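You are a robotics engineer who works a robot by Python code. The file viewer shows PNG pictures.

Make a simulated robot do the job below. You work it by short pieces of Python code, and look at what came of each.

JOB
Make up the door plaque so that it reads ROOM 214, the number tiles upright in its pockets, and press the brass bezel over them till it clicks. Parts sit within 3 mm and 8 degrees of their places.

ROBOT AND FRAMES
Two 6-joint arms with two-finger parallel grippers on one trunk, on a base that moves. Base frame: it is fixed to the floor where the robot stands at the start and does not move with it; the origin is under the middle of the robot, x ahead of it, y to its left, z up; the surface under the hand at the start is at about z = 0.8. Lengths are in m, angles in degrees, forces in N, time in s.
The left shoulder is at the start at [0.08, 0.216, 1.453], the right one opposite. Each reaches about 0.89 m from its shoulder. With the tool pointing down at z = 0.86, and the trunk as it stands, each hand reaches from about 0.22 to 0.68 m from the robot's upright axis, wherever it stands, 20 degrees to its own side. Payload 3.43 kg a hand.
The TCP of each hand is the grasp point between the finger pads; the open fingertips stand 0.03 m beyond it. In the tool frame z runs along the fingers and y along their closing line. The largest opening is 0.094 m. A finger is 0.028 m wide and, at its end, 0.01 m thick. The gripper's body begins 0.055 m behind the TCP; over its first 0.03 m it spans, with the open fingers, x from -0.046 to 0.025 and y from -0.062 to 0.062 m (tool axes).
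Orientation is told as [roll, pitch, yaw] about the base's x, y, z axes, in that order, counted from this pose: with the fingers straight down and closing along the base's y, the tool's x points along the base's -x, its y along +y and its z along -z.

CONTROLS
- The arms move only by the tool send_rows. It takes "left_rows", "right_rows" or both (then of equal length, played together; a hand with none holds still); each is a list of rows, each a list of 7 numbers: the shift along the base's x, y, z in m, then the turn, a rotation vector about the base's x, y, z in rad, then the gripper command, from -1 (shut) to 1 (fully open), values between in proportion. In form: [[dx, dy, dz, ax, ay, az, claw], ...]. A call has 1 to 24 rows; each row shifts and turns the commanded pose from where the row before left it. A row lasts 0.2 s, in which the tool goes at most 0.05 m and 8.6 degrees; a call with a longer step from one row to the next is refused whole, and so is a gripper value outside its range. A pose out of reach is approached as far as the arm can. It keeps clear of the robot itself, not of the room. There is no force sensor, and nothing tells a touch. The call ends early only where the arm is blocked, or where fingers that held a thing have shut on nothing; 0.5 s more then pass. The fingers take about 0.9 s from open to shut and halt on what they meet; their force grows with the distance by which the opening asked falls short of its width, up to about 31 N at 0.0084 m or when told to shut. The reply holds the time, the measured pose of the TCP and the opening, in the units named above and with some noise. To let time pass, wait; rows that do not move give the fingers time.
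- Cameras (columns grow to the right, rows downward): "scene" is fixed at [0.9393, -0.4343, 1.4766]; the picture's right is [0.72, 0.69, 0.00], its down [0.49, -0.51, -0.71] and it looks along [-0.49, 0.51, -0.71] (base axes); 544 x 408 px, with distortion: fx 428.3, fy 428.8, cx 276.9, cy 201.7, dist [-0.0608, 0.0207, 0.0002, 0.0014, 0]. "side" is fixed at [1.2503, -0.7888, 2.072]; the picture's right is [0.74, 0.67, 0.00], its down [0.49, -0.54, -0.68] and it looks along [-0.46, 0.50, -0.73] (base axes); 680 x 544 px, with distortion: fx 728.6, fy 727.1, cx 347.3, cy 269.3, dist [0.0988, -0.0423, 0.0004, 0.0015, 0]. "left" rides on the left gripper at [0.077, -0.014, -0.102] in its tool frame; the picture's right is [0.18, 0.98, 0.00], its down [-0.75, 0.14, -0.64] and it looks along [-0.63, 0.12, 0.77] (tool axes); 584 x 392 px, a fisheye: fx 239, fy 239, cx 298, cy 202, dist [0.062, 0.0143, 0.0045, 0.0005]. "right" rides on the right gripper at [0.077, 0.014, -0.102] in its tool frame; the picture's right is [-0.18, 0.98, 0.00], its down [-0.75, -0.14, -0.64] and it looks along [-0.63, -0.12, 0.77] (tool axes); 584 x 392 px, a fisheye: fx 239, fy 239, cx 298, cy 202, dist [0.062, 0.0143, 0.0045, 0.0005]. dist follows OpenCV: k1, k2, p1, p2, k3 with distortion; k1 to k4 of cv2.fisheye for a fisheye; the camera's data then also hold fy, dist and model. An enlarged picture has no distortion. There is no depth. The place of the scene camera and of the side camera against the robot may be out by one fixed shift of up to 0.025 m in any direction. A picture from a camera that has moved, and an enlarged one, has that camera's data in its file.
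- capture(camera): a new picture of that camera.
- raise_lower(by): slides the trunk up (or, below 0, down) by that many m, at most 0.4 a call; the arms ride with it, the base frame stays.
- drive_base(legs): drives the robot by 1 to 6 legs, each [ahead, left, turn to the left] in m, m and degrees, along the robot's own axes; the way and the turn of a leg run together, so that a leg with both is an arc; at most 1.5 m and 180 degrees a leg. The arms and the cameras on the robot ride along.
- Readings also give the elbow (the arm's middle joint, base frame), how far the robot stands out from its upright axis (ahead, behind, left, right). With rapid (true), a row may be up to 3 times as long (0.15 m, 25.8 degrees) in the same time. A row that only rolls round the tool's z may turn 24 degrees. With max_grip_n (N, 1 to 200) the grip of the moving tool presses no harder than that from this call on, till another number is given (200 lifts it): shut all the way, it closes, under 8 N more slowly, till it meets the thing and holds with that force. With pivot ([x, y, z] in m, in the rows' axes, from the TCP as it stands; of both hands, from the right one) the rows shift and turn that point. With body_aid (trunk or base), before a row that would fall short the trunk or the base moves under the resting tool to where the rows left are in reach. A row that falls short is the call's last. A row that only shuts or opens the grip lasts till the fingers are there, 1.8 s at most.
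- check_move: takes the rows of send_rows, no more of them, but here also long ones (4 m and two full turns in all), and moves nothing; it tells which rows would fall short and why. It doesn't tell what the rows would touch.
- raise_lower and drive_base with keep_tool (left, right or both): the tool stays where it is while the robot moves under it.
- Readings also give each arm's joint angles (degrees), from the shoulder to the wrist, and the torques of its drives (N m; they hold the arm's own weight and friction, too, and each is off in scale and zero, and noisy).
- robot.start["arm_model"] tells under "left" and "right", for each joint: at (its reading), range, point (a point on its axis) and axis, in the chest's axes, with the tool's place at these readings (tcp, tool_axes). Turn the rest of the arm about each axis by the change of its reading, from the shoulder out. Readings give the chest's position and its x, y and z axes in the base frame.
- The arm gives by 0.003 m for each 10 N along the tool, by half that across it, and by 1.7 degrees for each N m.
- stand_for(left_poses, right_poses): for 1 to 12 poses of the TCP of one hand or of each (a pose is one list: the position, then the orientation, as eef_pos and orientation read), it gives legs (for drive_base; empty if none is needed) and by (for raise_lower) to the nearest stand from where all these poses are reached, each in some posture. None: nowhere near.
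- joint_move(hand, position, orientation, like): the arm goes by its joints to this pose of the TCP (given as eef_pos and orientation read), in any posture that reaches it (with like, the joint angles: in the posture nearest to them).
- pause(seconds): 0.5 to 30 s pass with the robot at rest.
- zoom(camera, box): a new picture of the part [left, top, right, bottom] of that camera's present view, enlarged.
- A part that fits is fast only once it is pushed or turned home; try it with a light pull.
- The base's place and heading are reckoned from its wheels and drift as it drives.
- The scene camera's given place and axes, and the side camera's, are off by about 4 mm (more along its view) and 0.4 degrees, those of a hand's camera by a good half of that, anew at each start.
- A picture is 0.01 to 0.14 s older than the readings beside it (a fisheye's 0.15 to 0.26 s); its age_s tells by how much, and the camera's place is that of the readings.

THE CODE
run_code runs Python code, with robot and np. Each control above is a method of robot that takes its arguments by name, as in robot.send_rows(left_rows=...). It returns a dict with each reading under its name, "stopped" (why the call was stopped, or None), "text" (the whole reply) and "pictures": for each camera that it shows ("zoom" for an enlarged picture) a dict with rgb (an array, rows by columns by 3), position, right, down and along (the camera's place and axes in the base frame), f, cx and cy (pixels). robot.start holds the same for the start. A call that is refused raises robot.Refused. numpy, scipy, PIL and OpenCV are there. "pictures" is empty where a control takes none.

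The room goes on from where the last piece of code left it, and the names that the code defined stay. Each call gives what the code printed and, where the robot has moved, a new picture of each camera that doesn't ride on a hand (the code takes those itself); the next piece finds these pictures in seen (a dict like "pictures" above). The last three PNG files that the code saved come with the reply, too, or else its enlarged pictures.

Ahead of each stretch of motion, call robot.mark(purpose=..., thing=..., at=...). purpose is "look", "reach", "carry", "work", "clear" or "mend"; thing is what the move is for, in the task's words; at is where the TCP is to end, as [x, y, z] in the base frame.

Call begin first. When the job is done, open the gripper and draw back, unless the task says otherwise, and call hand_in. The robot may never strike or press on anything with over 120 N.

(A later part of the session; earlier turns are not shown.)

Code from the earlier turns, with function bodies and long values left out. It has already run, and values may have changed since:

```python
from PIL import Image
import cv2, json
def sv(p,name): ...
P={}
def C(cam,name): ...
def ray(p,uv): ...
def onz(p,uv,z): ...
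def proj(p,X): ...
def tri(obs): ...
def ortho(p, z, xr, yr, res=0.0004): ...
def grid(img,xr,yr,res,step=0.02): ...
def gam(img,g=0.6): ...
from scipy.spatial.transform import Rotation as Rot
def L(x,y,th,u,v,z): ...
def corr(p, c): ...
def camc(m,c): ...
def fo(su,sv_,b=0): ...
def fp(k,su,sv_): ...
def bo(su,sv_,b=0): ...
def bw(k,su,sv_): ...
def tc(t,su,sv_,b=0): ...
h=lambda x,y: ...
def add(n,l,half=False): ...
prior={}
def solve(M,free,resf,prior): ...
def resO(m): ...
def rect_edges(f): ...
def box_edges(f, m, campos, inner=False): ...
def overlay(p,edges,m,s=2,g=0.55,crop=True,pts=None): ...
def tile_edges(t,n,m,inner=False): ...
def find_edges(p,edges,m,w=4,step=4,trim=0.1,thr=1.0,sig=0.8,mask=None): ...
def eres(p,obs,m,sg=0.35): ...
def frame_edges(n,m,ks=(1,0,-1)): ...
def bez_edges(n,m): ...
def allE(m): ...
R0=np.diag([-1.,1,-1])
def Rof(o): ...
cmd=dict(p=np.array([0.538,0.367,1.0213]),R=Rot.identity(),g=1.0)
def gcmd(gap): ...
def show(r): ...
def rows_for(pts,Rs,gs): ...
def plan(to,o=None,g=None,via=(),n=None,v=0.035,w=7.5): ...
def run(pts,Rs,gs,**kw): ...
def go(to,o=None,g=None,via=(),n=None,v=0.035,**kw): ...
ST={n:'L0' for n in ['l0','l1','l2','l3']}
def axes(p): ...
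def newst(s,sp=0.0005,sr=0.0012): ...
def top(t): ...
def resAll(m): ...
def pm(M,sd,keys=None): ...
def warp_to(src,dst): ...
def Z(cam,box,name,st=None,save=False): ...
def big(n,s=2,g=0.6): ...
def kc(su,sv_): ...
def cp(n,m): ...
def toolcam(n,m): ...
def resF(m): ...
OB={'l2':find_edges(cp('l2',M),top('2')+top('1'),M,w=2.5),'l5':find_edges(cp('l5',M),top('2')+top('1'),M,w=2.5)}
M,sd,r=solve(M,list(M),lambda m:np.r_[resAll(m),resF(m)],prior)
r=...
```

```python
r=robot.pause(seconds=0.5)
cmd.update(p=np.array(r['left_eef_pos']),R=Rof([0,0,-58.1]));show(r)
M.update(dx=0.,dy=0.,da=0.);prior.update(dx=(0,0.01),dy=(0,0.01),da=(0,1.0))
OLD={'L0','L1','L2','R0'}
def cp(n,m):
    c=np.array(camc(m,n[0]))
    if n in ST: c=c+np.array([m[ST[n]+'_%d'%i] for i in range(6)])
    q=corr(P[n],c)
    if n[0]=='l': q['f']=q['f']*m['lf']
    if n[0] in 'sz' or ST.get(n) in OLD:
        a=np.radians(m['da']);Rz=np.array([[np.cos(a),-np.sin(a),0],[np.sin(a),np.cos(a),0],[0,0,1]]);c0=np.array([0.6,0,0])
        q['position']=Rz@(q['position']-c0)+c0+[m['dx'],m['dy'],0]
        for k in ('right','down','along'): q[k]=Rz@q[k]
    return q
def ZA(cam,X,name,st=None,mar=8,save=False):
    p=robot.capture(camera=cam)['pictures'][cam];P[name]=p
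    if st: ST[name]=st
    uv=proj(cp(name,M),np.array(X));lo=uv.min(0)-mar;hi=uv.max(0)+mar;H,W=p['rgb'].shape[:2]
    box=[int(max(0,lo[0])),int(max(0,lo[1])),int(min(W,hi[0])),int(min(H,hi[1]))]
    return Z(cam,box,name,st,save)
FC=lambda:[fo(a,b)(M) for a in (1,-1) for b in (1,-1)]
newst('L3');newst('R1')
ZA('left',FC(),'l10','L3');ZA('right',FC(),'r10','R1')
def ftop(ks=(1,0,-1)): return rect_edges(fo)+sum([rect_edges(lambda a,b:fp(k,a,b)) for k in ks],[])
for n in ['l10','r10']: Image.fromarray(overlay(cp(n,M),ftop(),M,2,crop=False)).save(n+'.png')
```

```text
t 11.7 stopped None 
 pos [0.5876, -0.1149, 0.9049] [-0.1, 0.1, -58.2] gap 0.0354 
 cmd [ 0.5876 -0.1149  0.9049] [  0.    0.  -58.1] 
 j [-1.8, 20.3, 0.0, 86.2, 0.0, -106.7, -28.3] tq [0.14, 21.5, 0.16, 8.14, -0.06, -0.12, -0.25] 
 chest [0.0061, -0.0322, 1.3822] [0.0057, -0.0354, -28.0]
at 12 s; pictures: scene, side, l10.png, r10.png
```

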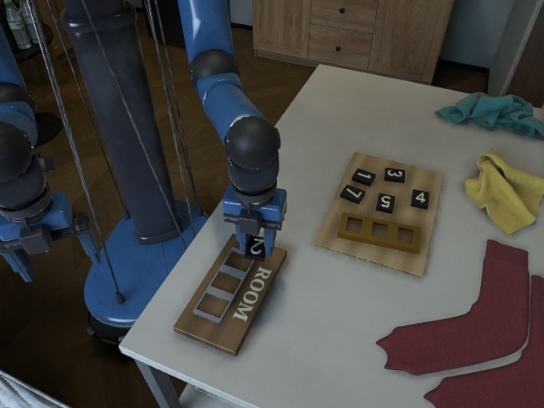

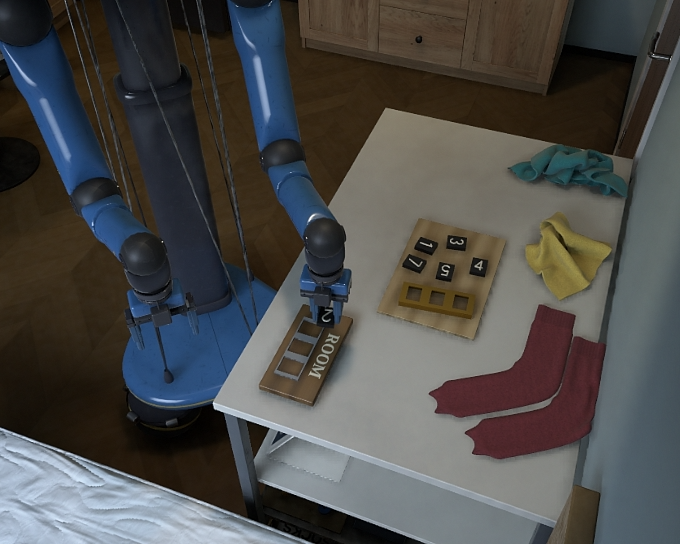

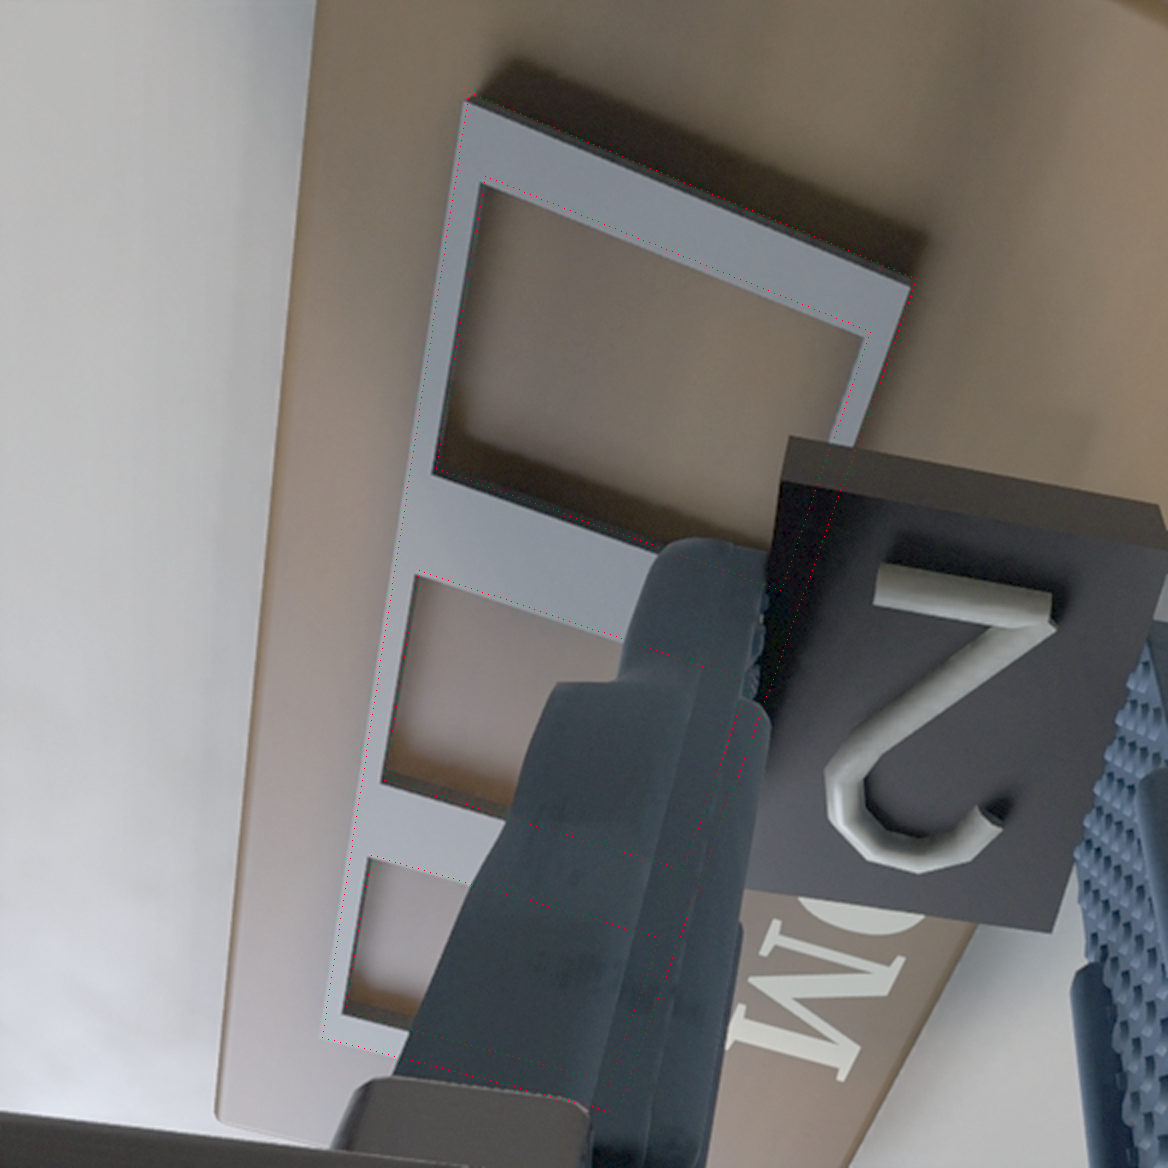

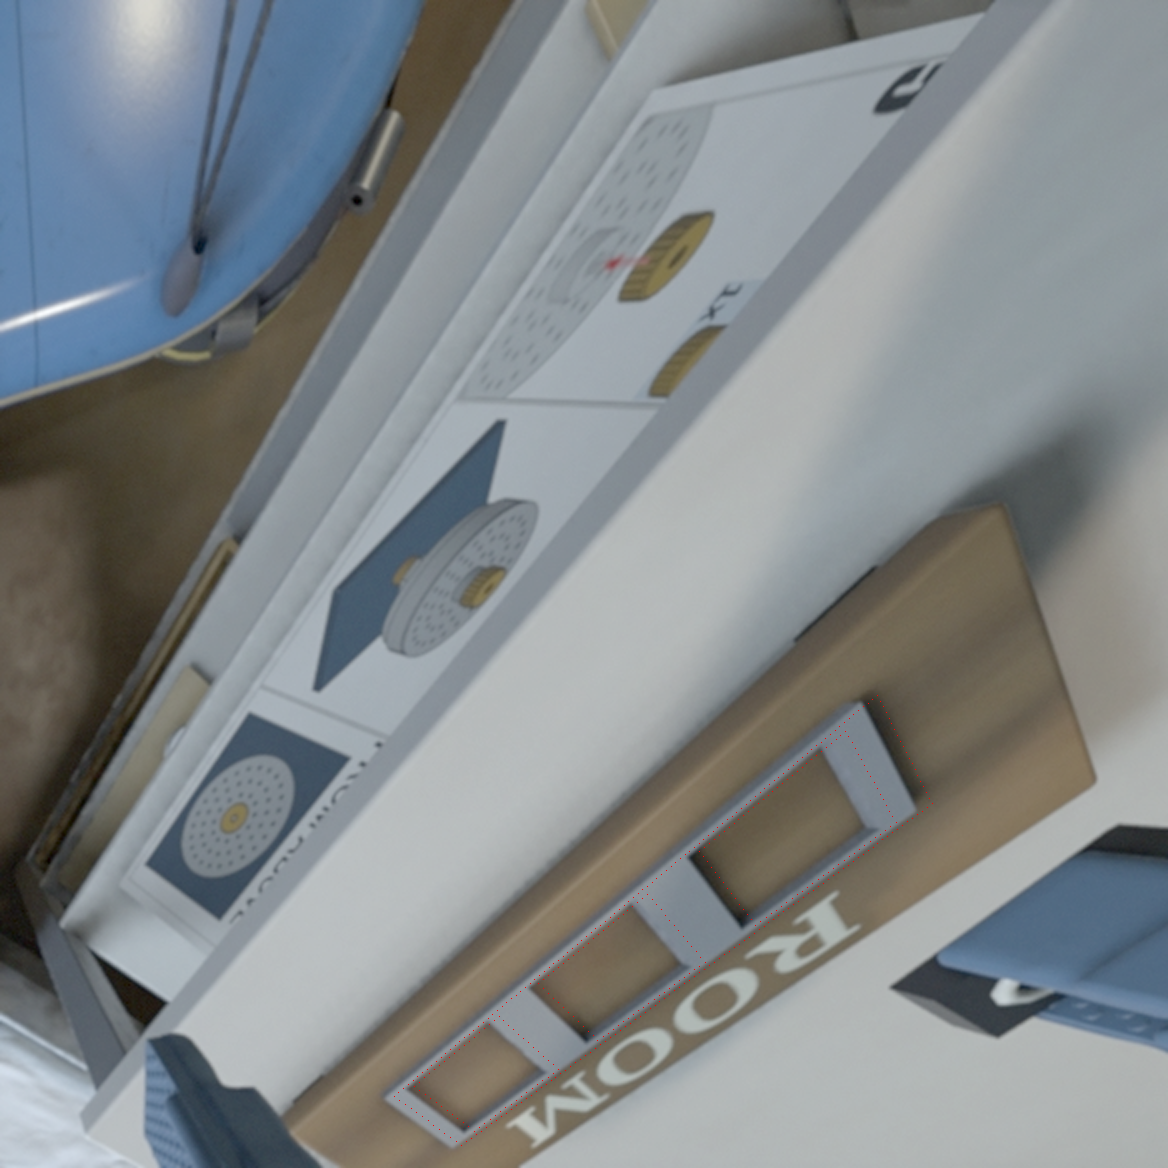

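```python
poly9=np.array([h(*q) for q in [(-900,980),(-250,1000),(-150,930),(-40,900),(70,720),(105,650),(160,490),(232,488),(250,390),(290,335),(340,325),(405,335),(425,200),(880,285),(898,355),(885,420),(950,440),(985,510),(1015,615),(1090,640),(1125,720),(1190,850),(1330,1100),(1900,1150),(1900,2500),(-900,2500)]])
def xfer(a,b,uv): return (np.array(uv)-[P[a]['cx'],P[a]['cy']])/P[a]['f']*P[b]['f']+[P[b]['cx'],P[b]['cy']]
def tmask(n,poly=None,ref='l9'):
    m=np.zeros(P[n]['rgb'].shape[:2],np.uint8);cv2.fillPoly(m,[xfer(ref,n,poly9 if poly is None else poly).astype(np.int32)],1);return m
add('l10',[(fo(-1,1),(464,101)),(fo(1,1),(909,286)),(fp(1,-1,1),(481,183)),(fp(1,1,1),(865,338)),(fp(1,-1,-1),(432,474)),(fp(0,-1,1),(415,574)),(fp(0,-1,-1),(380,783)),(fp(-1,-1,1),(368,856)),(fp(-1,-1,-1),(343,1015))],True)
FREE=lambda:[k for k in M if not k.startswith('h_')]
M,sd,r=solve(M,FREE(),lambda m:np.r_[resAll(m),resF(m)],prior)
OB['l10']=find_edges(cp('l10',M),ftop(),M,w=2,mask=tmask('l10'))
M,sd,r=solve(M,FREE(),lambda m:np.r_[resAll(m),resF(m)],prior)
FK=['fx','fy','fth','zf','Hu','Hv','pu','pv','d','dx','dy','da','zb','tu','tv','lf']+['lc%d'%i for i in range(6)]
pm(M,sd,FK)
# held tile in tool frame
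def hc(su,sv_,b=0): return lambda m:np.array([m['h_x'],m['h_y'],m['h_z']])+Rot.from_euler('xyz',[m['h_r'],m['h_p'],m['h_a']],degrees=True).apply([-su*m['tu'],sv_*m['tv'],b*m['th']])
M.update(h_x=0.,h_y=0.,h_z=0.0244,h_r=0.,h_p=0.,h_a=0.);HK=['h_x','h_y','h_z','h_r','h_p','h_a']
prior.update(h_r=(0,0.2),h_p=(0,0.5))
HE=[(hc(-1,-1),hc(-1,1)),(hc(-1,-1,1),hc(-1,1,1)),(hc(-1,1),hc(1,1),(.03,.97)),(hc(1,1),hc(1,-1),(.05,.85)),(hc(-1,-1),hc(1,-1),(.01,.09)),(hc(-1,-1),hc(-1,-1,1),(.15,.85)),(hc(-1,1),hc(-1,1,1),(.15,.85))]
def fit_held(n):
    global M
    for w in (7,2.5):
        ob=find_edges(toolcam(n,M),HE,M,w=w)
        M,s_,r=solve(M,HK,lambda m:eres(toolcam(n,m),ob,m),prior)
    pm(M,s_,HK);print('rms',eres(toolcam(n,M),ob,M).std())
    Image.fromarray(overlay(toolcam(n,M),[e[:2] for e in HE],M,2,pts=np.concatenate([o[2] for o in ob]))).save('held.png')
fit_held('l9')
```

```text
fx 0.57361 (0.0007) | fy -0.17875 (0.0008) | fth 21.12247 (0.1385) | zf 0.82241 (0.0012) | Hu 0.02652 (0.0001) | Hv 0.07786 (0.0003) | pu 0.02341 (0.0001) | pv 0.01844 (0.0001) | d 0.05187 (0.0002) | dx 0.00011 (0.0011) | dy -0.00137 (0.0014) | da -0.05512 (0.1171) | zb 0.80852 (0.0011) | tu 0.02305 (0.0001) | tv 0.01800 (0.0001) | lf 1.00576 (0.0020) | lc0 0.00014 (0.0003) | lc1 -0.00147 (0.0003) | lc2 0.00782 (0.0011) | lc3 0.00181 (0.0013) | lc4 -0.00040 (0.0017) | lc5 -0.00107 (0.0017)
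h_x 0.00010 (0.0001) | h_y 0.00001 (0.0000) | h_z 0.02481 (0.0001) | h_r 0.06473 (0.1609) | h_p 0.13031 (0.1236) | h_a 0.20542 (0.0957)
rms 0.2328178567814308
at 12 s; pictures: held.png
```

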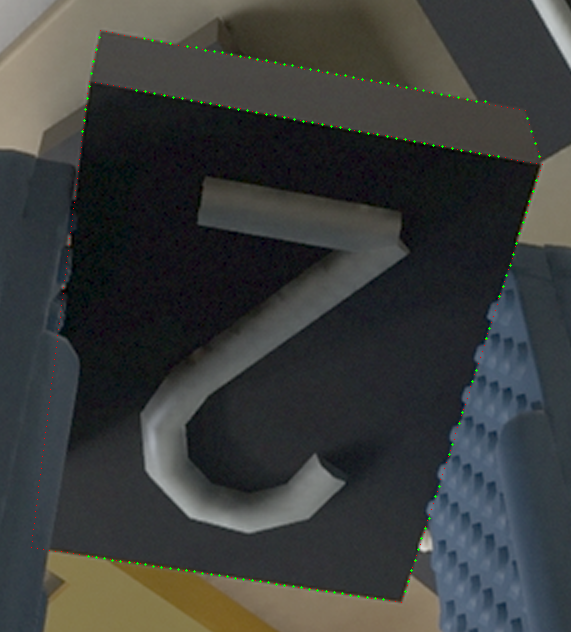

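```python
def pocket(k,z): return L(M['fx'],M['fy'],M['fth'],0,k*M['d'],z)
robot.mark(purpose='carry',thing='number tile 2',at=list(map(float,pocket(1,0.8538))))
r=go(pocket(1,0.8625),[0,0,21.2],via=[pocket(1,0.895)])
r=robot.pause(seconds=0.5);show(r)
newst('L4');ZA('left',FC(),'l11','L4');Z('left',[215,95,375,255],'l12','L4')
for n in ['l11','l12']: Image.fromarray(overlay(cp(n,M),ftop(),M,2,crop=False)).save(n+'.png')
```

```text
t 14.5 stopped None 
 pos [0.5548, -0.1314, 0.8636] [0.2, 0.1, 21.0] gap 0.0354 
 cmd [ 0.5549 -0.1304  0.8625] [ 0.   0.  21.2] 
 j [-5.6, 16.1, 0.0, 84.7, 0.0, -100.9, 54.7] tq [-0.33, 20.21, -0.13, 8.12, -0.08, -0.06, -0.29] 
 chest [0.006, -0.0322, 1.3822] [0.0057, -0.0354, -28.0]
t 15.0 stopped None 
 pos [0.5547, -0.1315, 0.8636] [0.1, 0.0, 21.0] gap 0.0354 
 cmd [ 0.5549 -0.1304  0.8625] [ 0.   0.  21.2] 
 j [-5.6, 16.1, 0.0, 84.7, 0.0, -100.9, 54.6] tq [0.34, 20.0, 0.03, 8.43, -0.04, -0.12, -0.29] 
 chest [0.0059, -0.0323, 1.3822] [0.0057, -0.0354, -28.0]
at 15 s; pictures: scene, side, l11.png, l12.png
```

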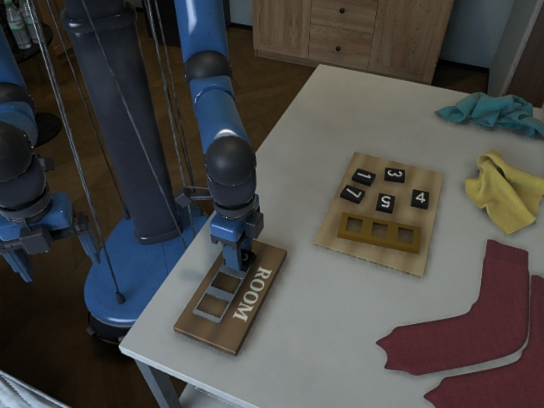

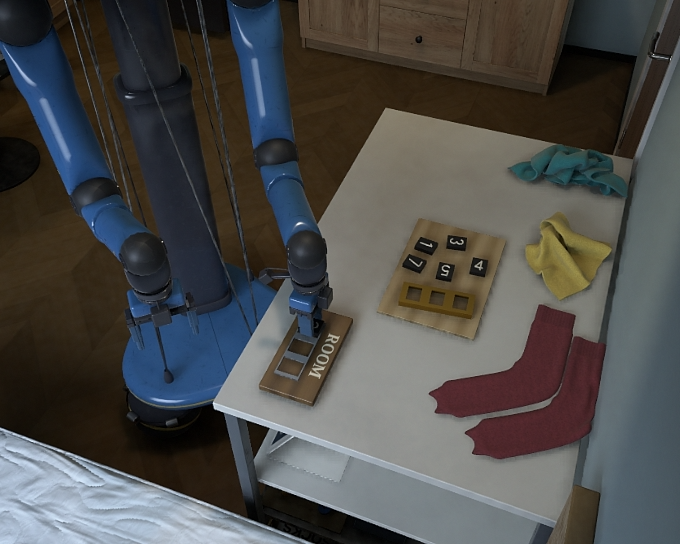

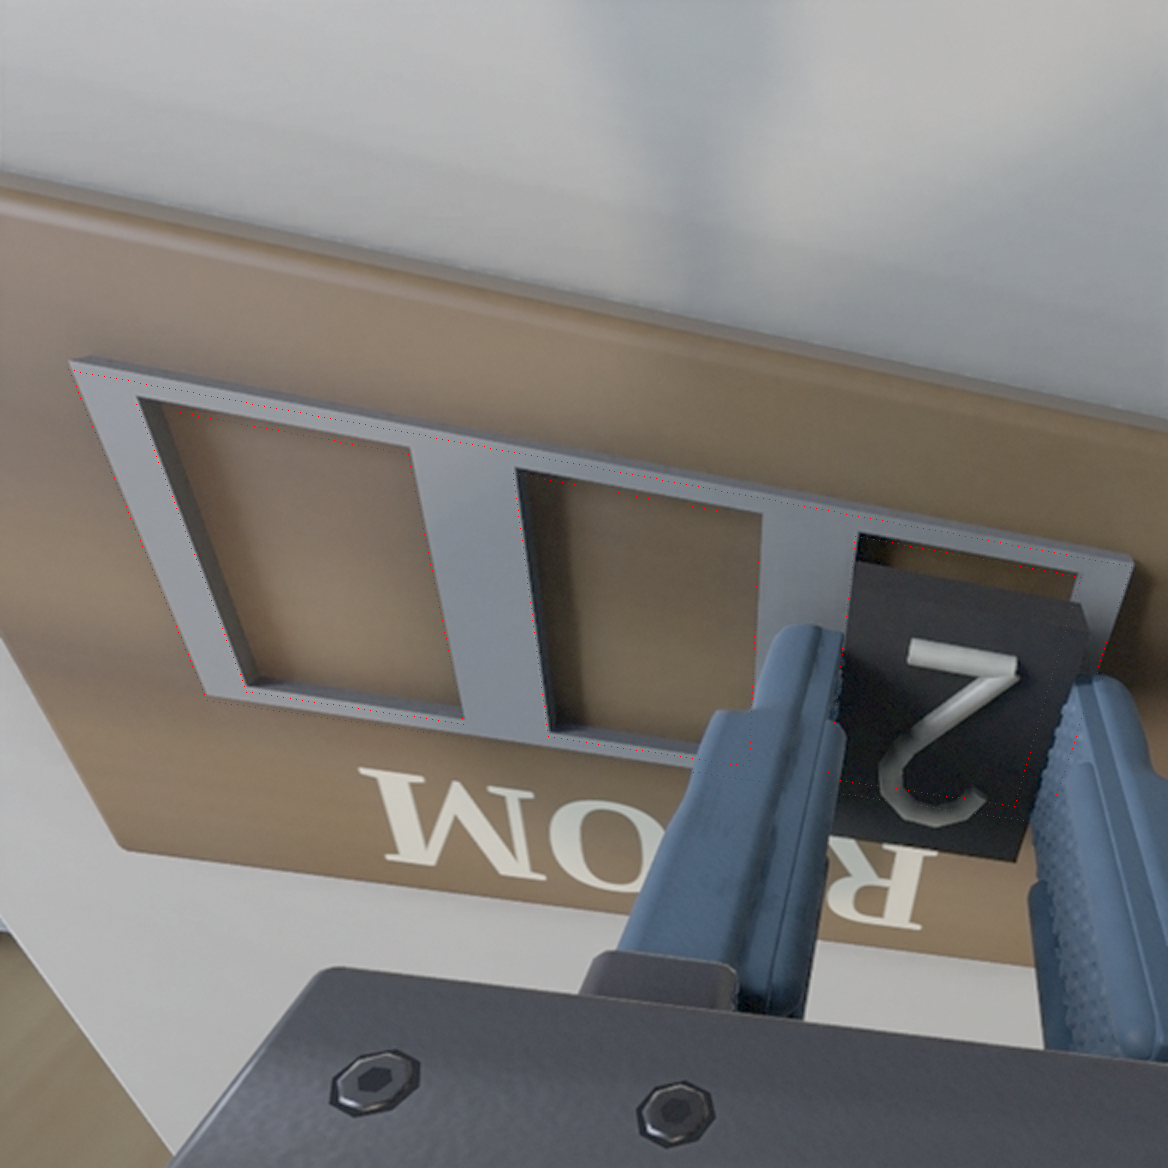

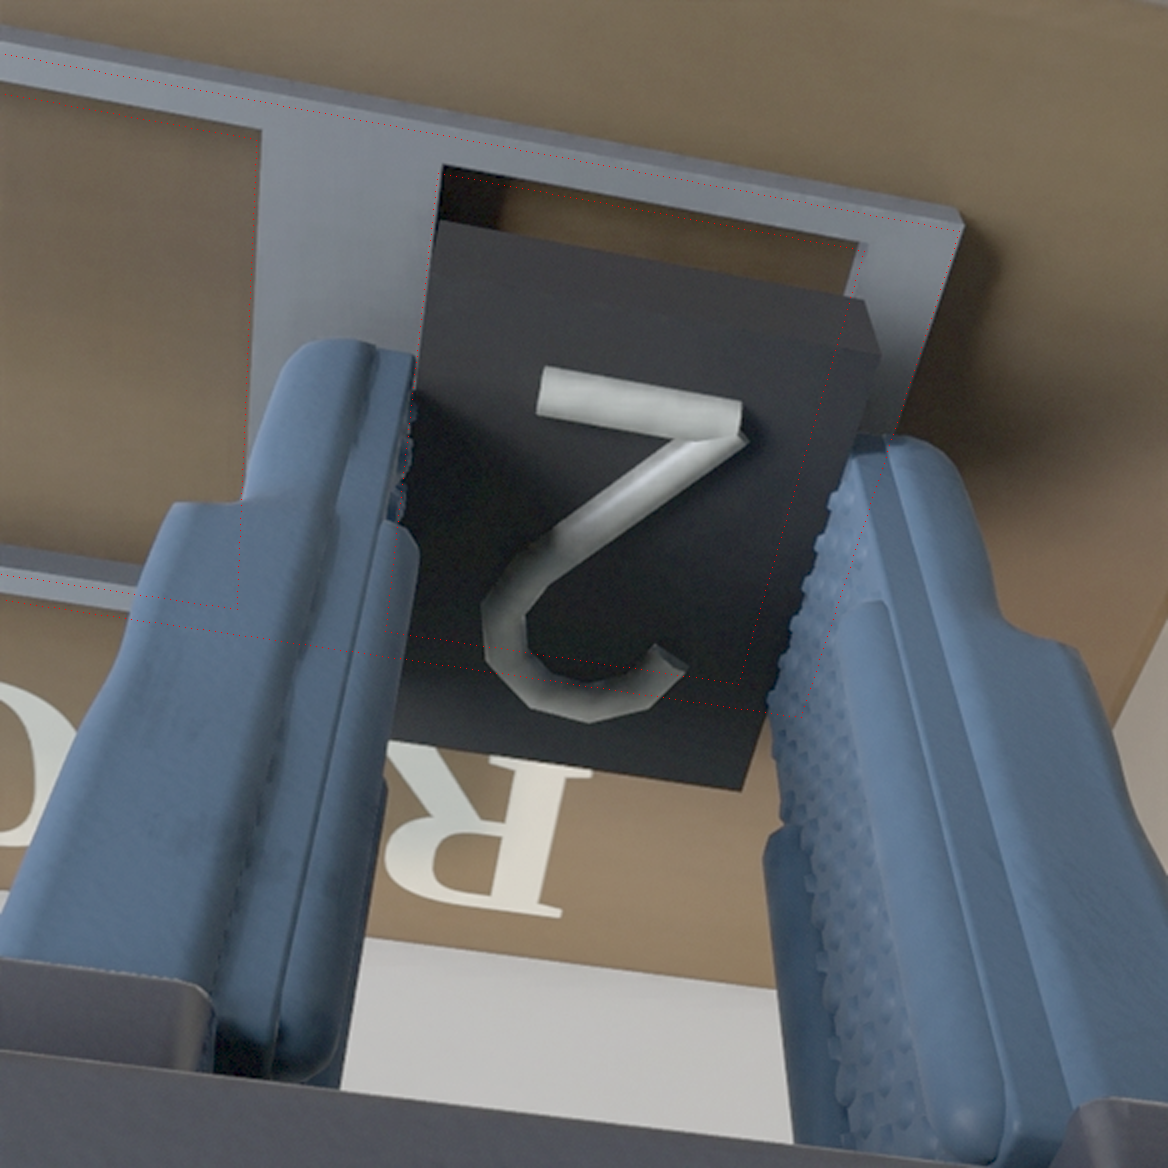

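```python
add('l11',[(fo(-1,-1),(68,361)),(fo(1,-1),(205,694)),(fo(-1,1),(1134,562)),(fp(-1,-1,-1),(137,397)),(fp(-1,-1,1),(411,447)),(fp(-1,1,1),(465,718)),(fp(-1,1,-1),(245,685)),
(fp(0,-1,-1),(516,467)),(fp(0,-1,1),(762,514)),(fp(0,1,-1),(549,730)),(fp(1,-1,-1),(858,532)),(fp(1,-1,1),(1079,573))],True)
M,sd,r=solve(M,FREE(),lambda m:np.r_[resAll(m),resF(m)],prior)
for n in ['l11','l12']: OB[n]=find_edges(cp(n,M),ftop(),M,w=2,mask=tmask(n))
M,sd,r=solve(M,FREE(),lambda m:np.r_[resAll(m),resF(m)],prior)
pm(M,sd,FK+['L4_%d'%i for i in range(6)]);print({n:eres(cp(n,M),o,M).std().round(2) for n,o in OB.items()})
fit_held('l9');fit_held('l12')
def toolpose(n,m):
    c=cp(n,m);t=toolcam(n,m);R=axes(c)@axes(t).T;return c['position']-R@t['position'],R
def rel(n,k):
    p,R=toolpose(n,M);a=np.radians(M['fth']);F_=np.array([[np.cos(a),np.sin(a),0],[-np.sin(a),np.cos(a),0],[0,0,1]])
    B=np.array([F_@(p+R@hc(s,t,1)(M)-pocket(k,M['zf'])) for s,t in [(1,1),(1,-1),(-1,-1),(-1,1)]])
    c=B.mean(0);d=B[0]+B[1]-B[2]-B[3];ang=np.degrees(np.arctan2(d[1],d[0]))
    print('tool',p.round(4),Rot.from_matrix(R@R0).as_euler('xyz',degrees=True).round(2),'tile bottom rel (up,left,z) mm',(c*1000).round(2),'ang',round(ang,2),'corner z',(B[:,2]*1000).round(2))
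    return F_.T@c,ang
e,ang=rel('l12',1)
```

```text
fx 0.57300 (0.0005) | fy -0.17876 (0.0004) | fth 21.00305 (0.1270) | zf 0.82215 (0.0009) | Hu 0.02656 (0.0001) | Hv 0.07792 (0.0002) | pu 0.02346 (0.0001) | pv 0.01847 (0.0001) | d 0.05190 (0.0002) | dx 0.00001 (0.0010) | dy -0.00118 (0.0013) | da -0.16065 (0.1037) | zb 0.80848 (0.0009) | tu 0.02307 (0.0001) | tv 0.01802 (0.0001) | lf 1.00393 (0.0017) | lc0 -0.00001 (0.0002) | lc1 -0.00132 (0.0003) | lc2 0.00797 (0.0009) | lc3 0.00271 (0.0010) | lc4 0.00039 (0.0015) | lc5 -0.00063 (0.0016) | L4_0 -0.00020 (0.0004) | L4_1 0.00023 (0.0004) | L4_2 0.00004 (0.0004) | L4_3 0.00034 (0.0011) | L4_4 0.00157 (0.0012) | L4_5 -0.00093 (0.0010)
{'l2': np.float64(0.19), 'l5': np.float64(0.2), 'l8': np.float64(0.33), 'l10': np.float64(0.1), 'l11': np.float64(0.1), 'l12': np.float64(0.14)}
h_x 0.00009 (0.0001) | h_y -0.00001 (0.0000) | h_z 0.02478 (0.0001) | h_r 0.05350 (0.1603) | h_p 0.18354 (0.1237) | h_a 0.20178 (0.0957)
rms 0.23551354154145537
h_x 0.00018 (0.0001) | h_y -0.00008 (0.0000) | h_z 0.02461 (0.0001) | h_r 0.24891 (0.1938) | h_p 0.25109 (0.1320) | h_a 0.19832 (0.0957)
rms 0.48553550315734334
tool [ 0.5566 -0.1296  0.8635] [ 0.17  0.04 20.93] tile bottom rel (up,left,z) mm [ 2.02 -0.13  6.3 ] ang -0.27 corner z [6.16 6.21 6.45 6.4 ]
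at 15 s; pictures: held.png
```

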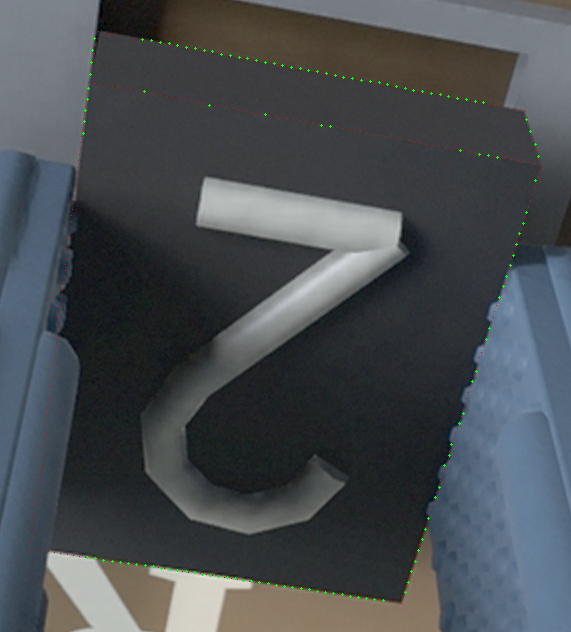

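```python
fit_held('l9')
def hw(n):
    def f(su,sv_,b=0):
        def g(m):
            p,R=toolpose(n,m);return p+R@hc(su,sv_,b)(m)
        return g
    return f
X=[pocket(1,0.82)+[a,b,c] for a in(-.035,.035) for b in (-.045,.035) for c in (0,0.02)]
ZA('scene',X,'z12');ZA('right',X,'r12','R1',mar=0);ZA('side',X,'s12')
add('r10',[(fo(-1,-1),(385,1098)),(fo(1,-1),(456,1147)),(fo(1,1),(917,811)),(fo(-1,1),(864,702)),(fp(-1,-1,-1),(406,1087)),(fp(-1,1,-1),(468,1130)),(fp(0,1,-1),(587,1043)),(fp(0,-1,-1),(527,987)),(fp(1,1,-1),(745,929)),(fp(1,-1,-1),(688,855))],True)
M,sd,r=solve(M,FREE(),lambda m:np.r_[resAll(m),resF(m)],prior)
for n in ['z12','r12','s12']:
    Image.fromarray(overlay(cp(n,M),ftop((1,0))+box_edges(hw('l12'),M,cp(n,M)['position'],True),M,2,crop=False)).save(n+'.png')
e,ang=rel('l12',1)
```

```text
h_x 0.00009 (0.0001) | h_y -0.00001 (0.0000) | h_z 0.02478 (0.0001) | h_r 0.05329 (0.1603) | h_p 0.18341 (0.1237) | h_a 0.20159 (0.0957)
rms 0.2355983264031725
tool [ 0.5566 -0.1297  0.8635] [ 0.16  0.04 20.92] tile bottom rel (up,left,z) mm [ 2.15 -0.01  6.07] ang -0.26 corner z [6.01 5.94 6.12 6.19]
at 15 s; pictures: z12.png, r12.png, s12.png
```

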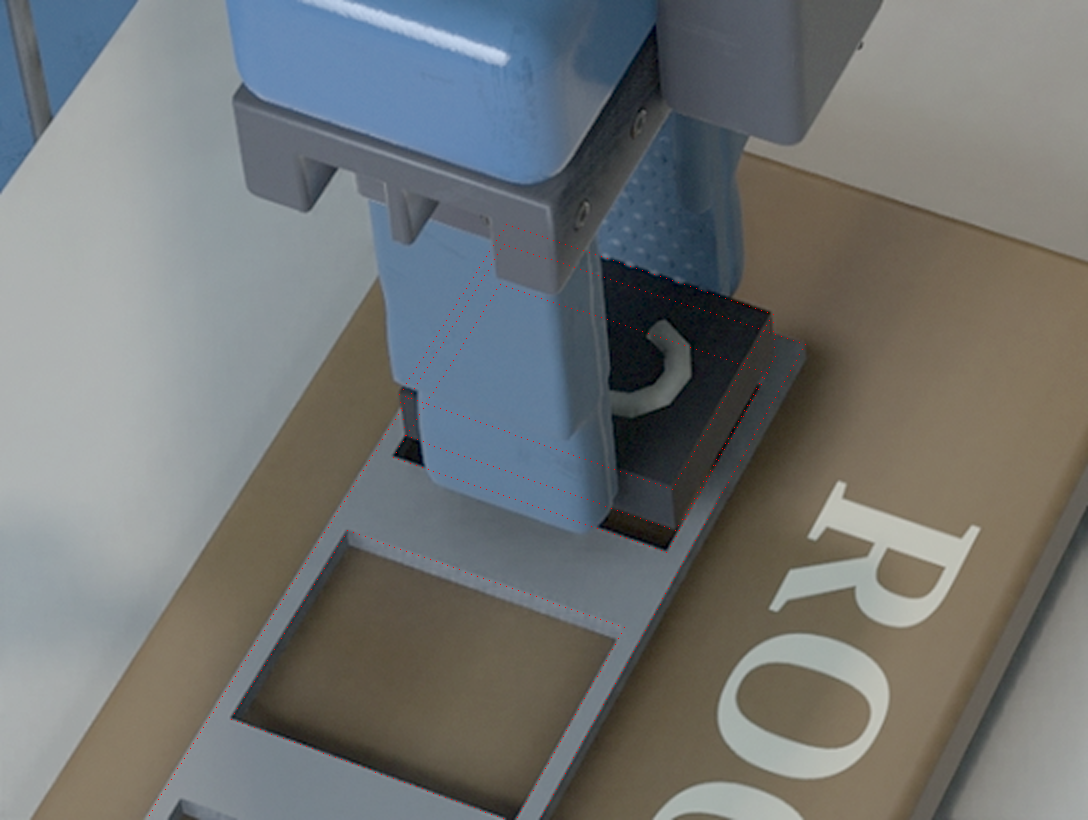

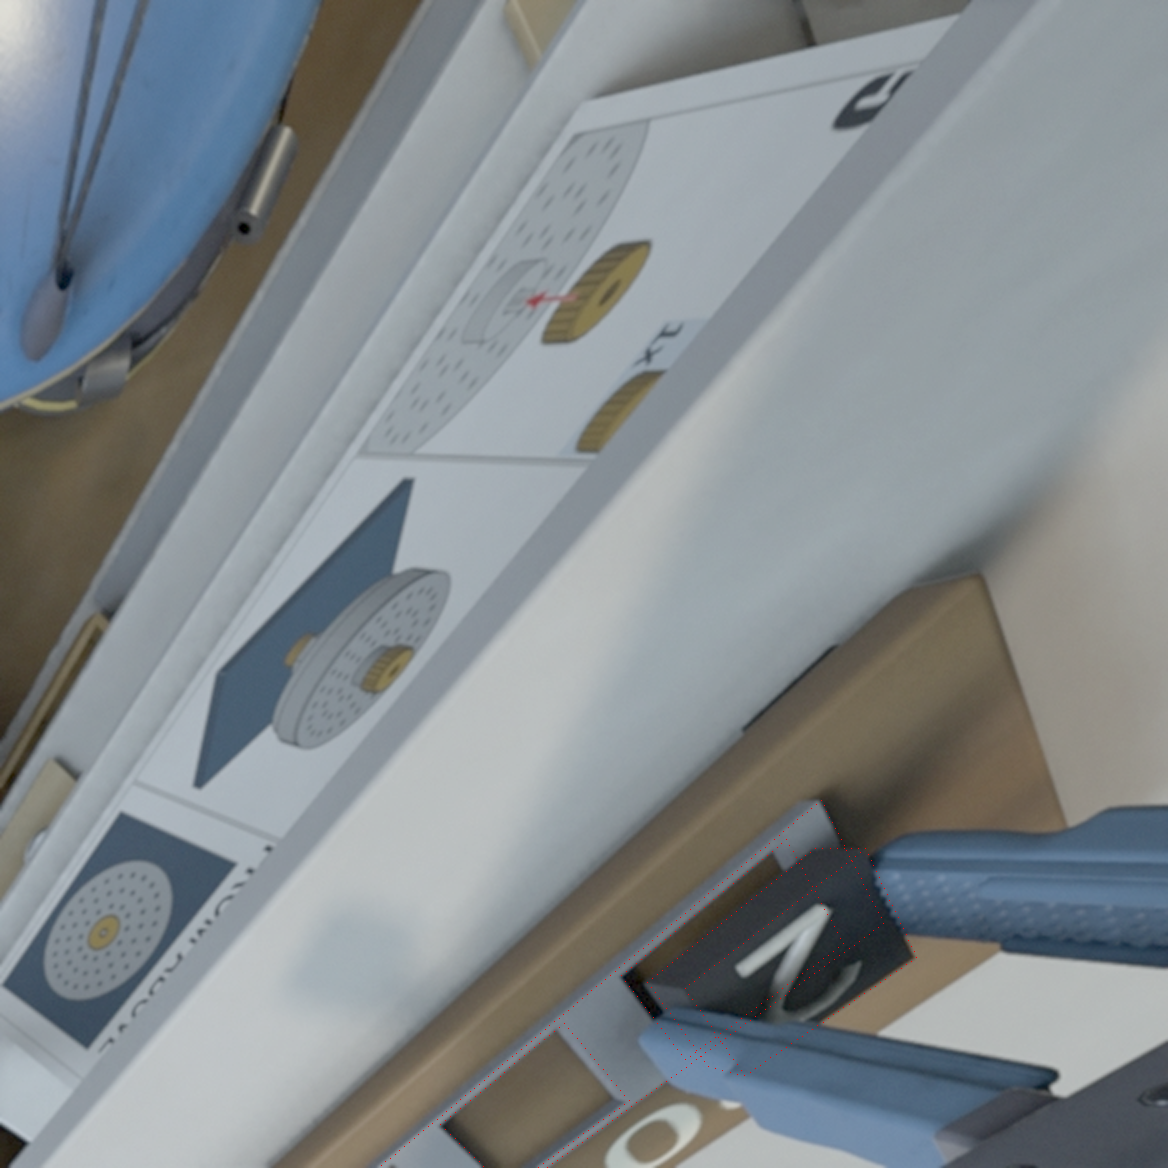

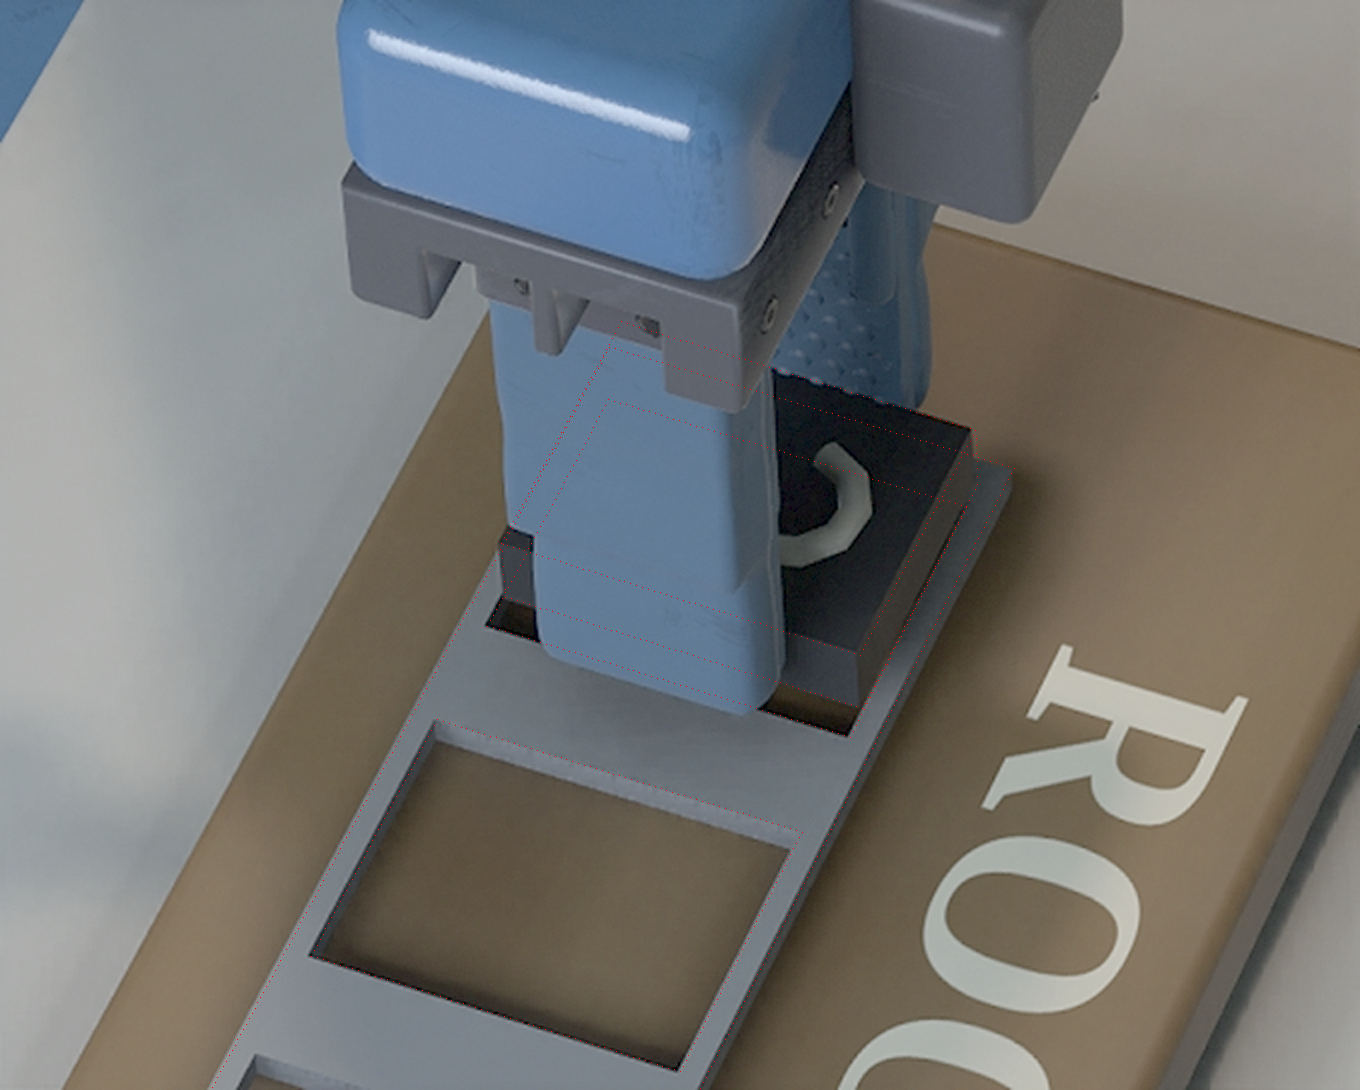

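```python
NS=[5]
def measure(k,edges=None,ws=(7,3,2),held=True,poly=None):
    global M
    i=NS[0];NS[0]+=1;s='L%d'%i;newst(s,0.001,0.0015);a,b='lA%d'%i,'lB%d'%i
    ZA('left',FC(),a,s);Z('left',[215,95,375,255],b,s)
    E=ftop() if edges is None else edges
    for w in ws:
        ob={n:find_edges(cp(n,M),E,M,w=w*(1 if n==b else .6)+.5,mask=tmask(n,poly)) for n in (a,b)}
        M,s_,r=solve(M,[s+'_%d'%j for j in range(6)],lambda m:np.concatenate([eres(cp(n,m),o,m) for n,o in ob.items()]),prior)
    print(s,[round(M[s+'_%d'%j],4) for j in range(6)],{n:(len(o),eres(cp(n,M),o,M).std().round(2)) for n,o in ob.items()})
    for n in (a,b):
        EE=[e[:2] for e in E]+(box_edges(hw(n),M,cp(n,M)['position'],True) if held else [])
        Image.fromarray(overlay(cp(n,M),EE,M,2,pts=np.concatenate([o[2] for o in ob[n]]))).save('m%s.png'%n[1])
    return rel(b,k)
robot.mark(purpose='carry',thing='number tile 2',at=list(map(float,pocket(1,0.8538))))
r=go(cmd['p']-e+[0,0,0.0015],[0,0,21.45],n=2)
r=robot.pause(seconds=0.5)
e,ang=measure(1)
```

```text
t 15.7 stopped None 
 pos [0.5543, -0.132, 0.8577] [0.2, 0.0, 21.5] gap 0.0354 
 cmd [ 0.5529 -0.1311  0.8579] [ 0.    0.   21.45] 
 j [-5.8, 15.9, 0.0, 84.2, 0.0, -100.1, 55.3] tq [-0.04, 20.71, -0.07, 8.04, -0.03, -0.18, -0.24] 
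 chest [0.0059, -0.0322, 1.3822] [0.0057, -0.0354, -28.0]
L5 [np.float64(0.0003), np.float64(0.0004), np.float64(-0.0006), np.float64(0.0015), np.float64(0.0007), np.float64(0.0023)] {'lA5': (12, np.float64(0.1)), 'lB5': (6, np.float64(0.2))}
tool [ 0.555  -0.1306  0.8589] [ 0.18  0.03 21.4 ] tile bottom rel (up,left,z) mm [ 0.31 -0.33  1.47] ang 0.22 corner z [1.43 1.35 1.52 1.6 ]
at 16 s; pictures: scene, side, mA.png, mB.png
```

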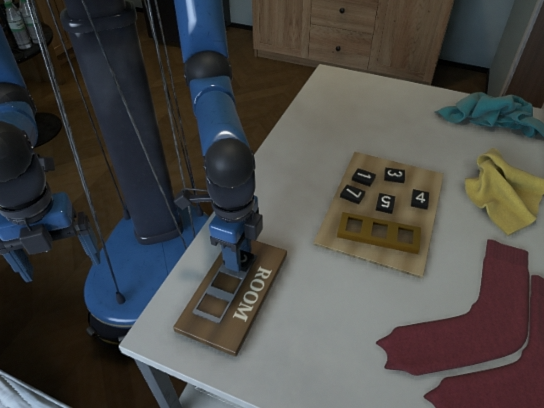

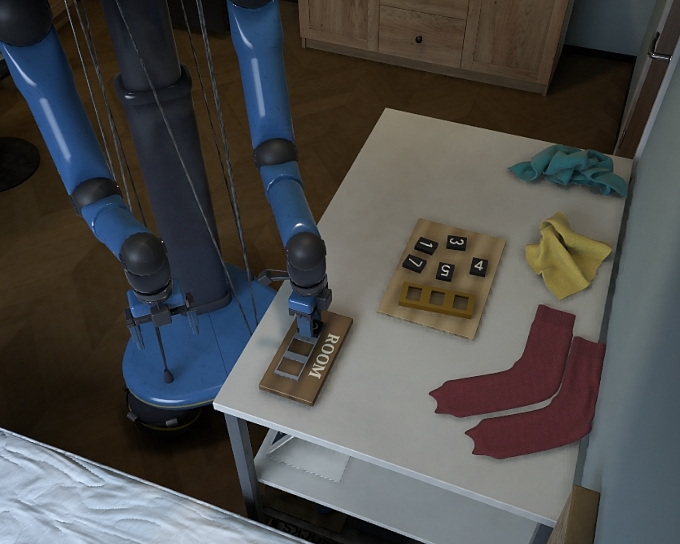

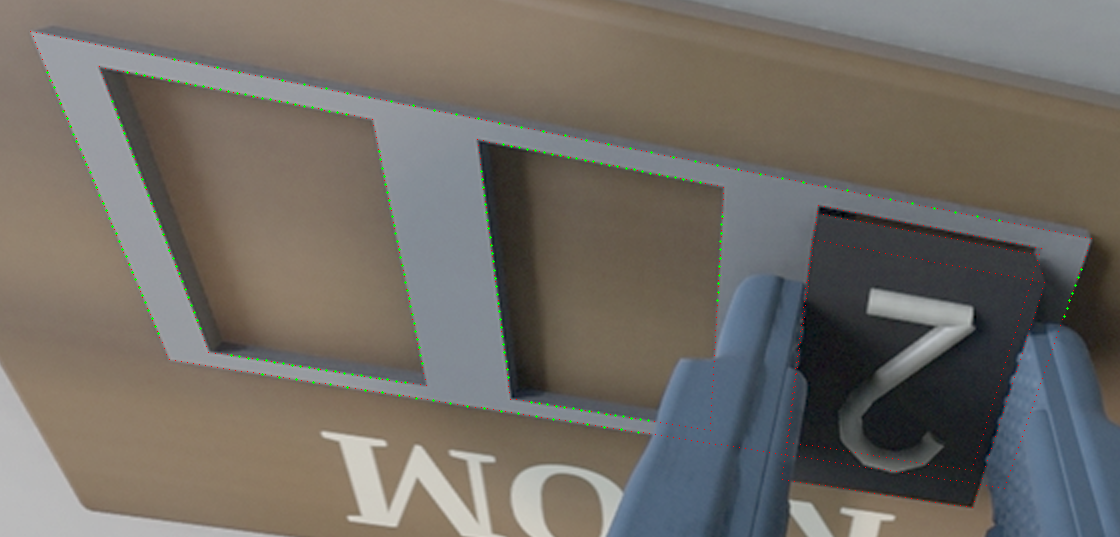

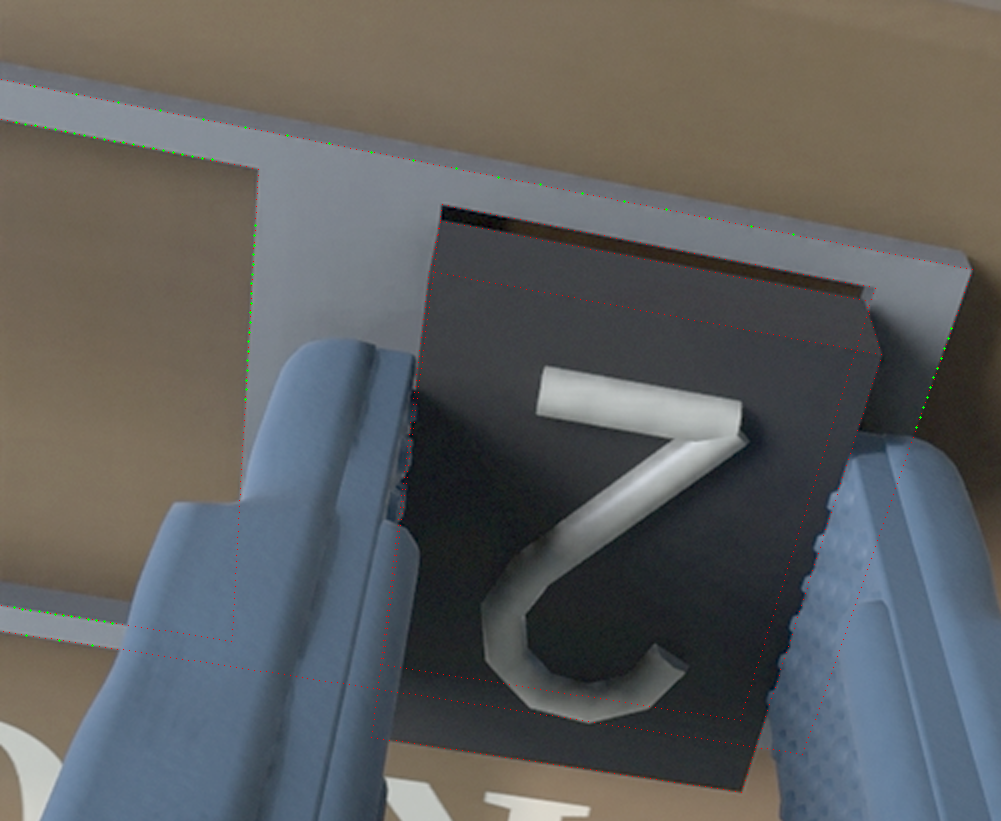

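```python
def insert(e,ang,depth=0.0042,gain=1.0):
    p0=cmd['p'].copy();q=p0-np.array([e[0]*gain,e[1]*gain,0]);Q=Rot.from_euler('z',-ang*0.6,degrees=True)*cmd['R']
    zs=[-max(0,e[2]-0.001),-e[2],-e[2]-depth*.5,-e[2]-depth]
    return run([q+[0,0,z] for z in zs],[Q]*4,[cmd['g']]*4)
r=insert(e,ang)
r=robot.pause(seconds=0.5)
e,ang=measure(1)
fit_held('lB%d'%(NS[0]-1))
```

```text
t 17.2 stopped None 
 pos [0.5534, -0.1318, 0.8532] [0.2, 0.1, 21.5] gap 0.0354 
 cmd [ 0.5525 -0.1309  0.8523] [ 0.    0.   21.32] 
 j [-5.8, 15.9, 0.0, 83.4, 0.0, -99.4, 55.2] tq [0.6, 17.99, -0.07, 6.78, 0.08, -0.01, -0.26] 
 chest [0.0049, -0.0311, 1.3837] [0.0057, -0.0354, -28.0]
L6 [np.float64(-0.0006), np.float64(0.001), np.float64(0.0), np.float64(0.0007), np.float64(0.0014), np.float64(0.001)] {'lA6': (12, np.float64(0.12)), 'lB6': (6, np.float64(0.22))}
tool [ 0.5548 -0.1302  0.8546] [ 0.17  0.1  21.39] tile bottom rel (up,left,z) mm [ 0.28  0.18 -2.78] ang 0.2 corner z [-2.86 -2.93 -2.7  -2.63]
h_x 0.00030 (0.0001) | h_y -0.00016 (0.0000) | h_z 0.02400 (0.0001) | h_r 0.10796 (0.1793) | h_p 0.87392 (0.1444) | h_a -0.32027 (0.1018)
rms 0.9246244037146045
at 18 s; pictures: scene, side, mA.png, mB.png, held.png
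```

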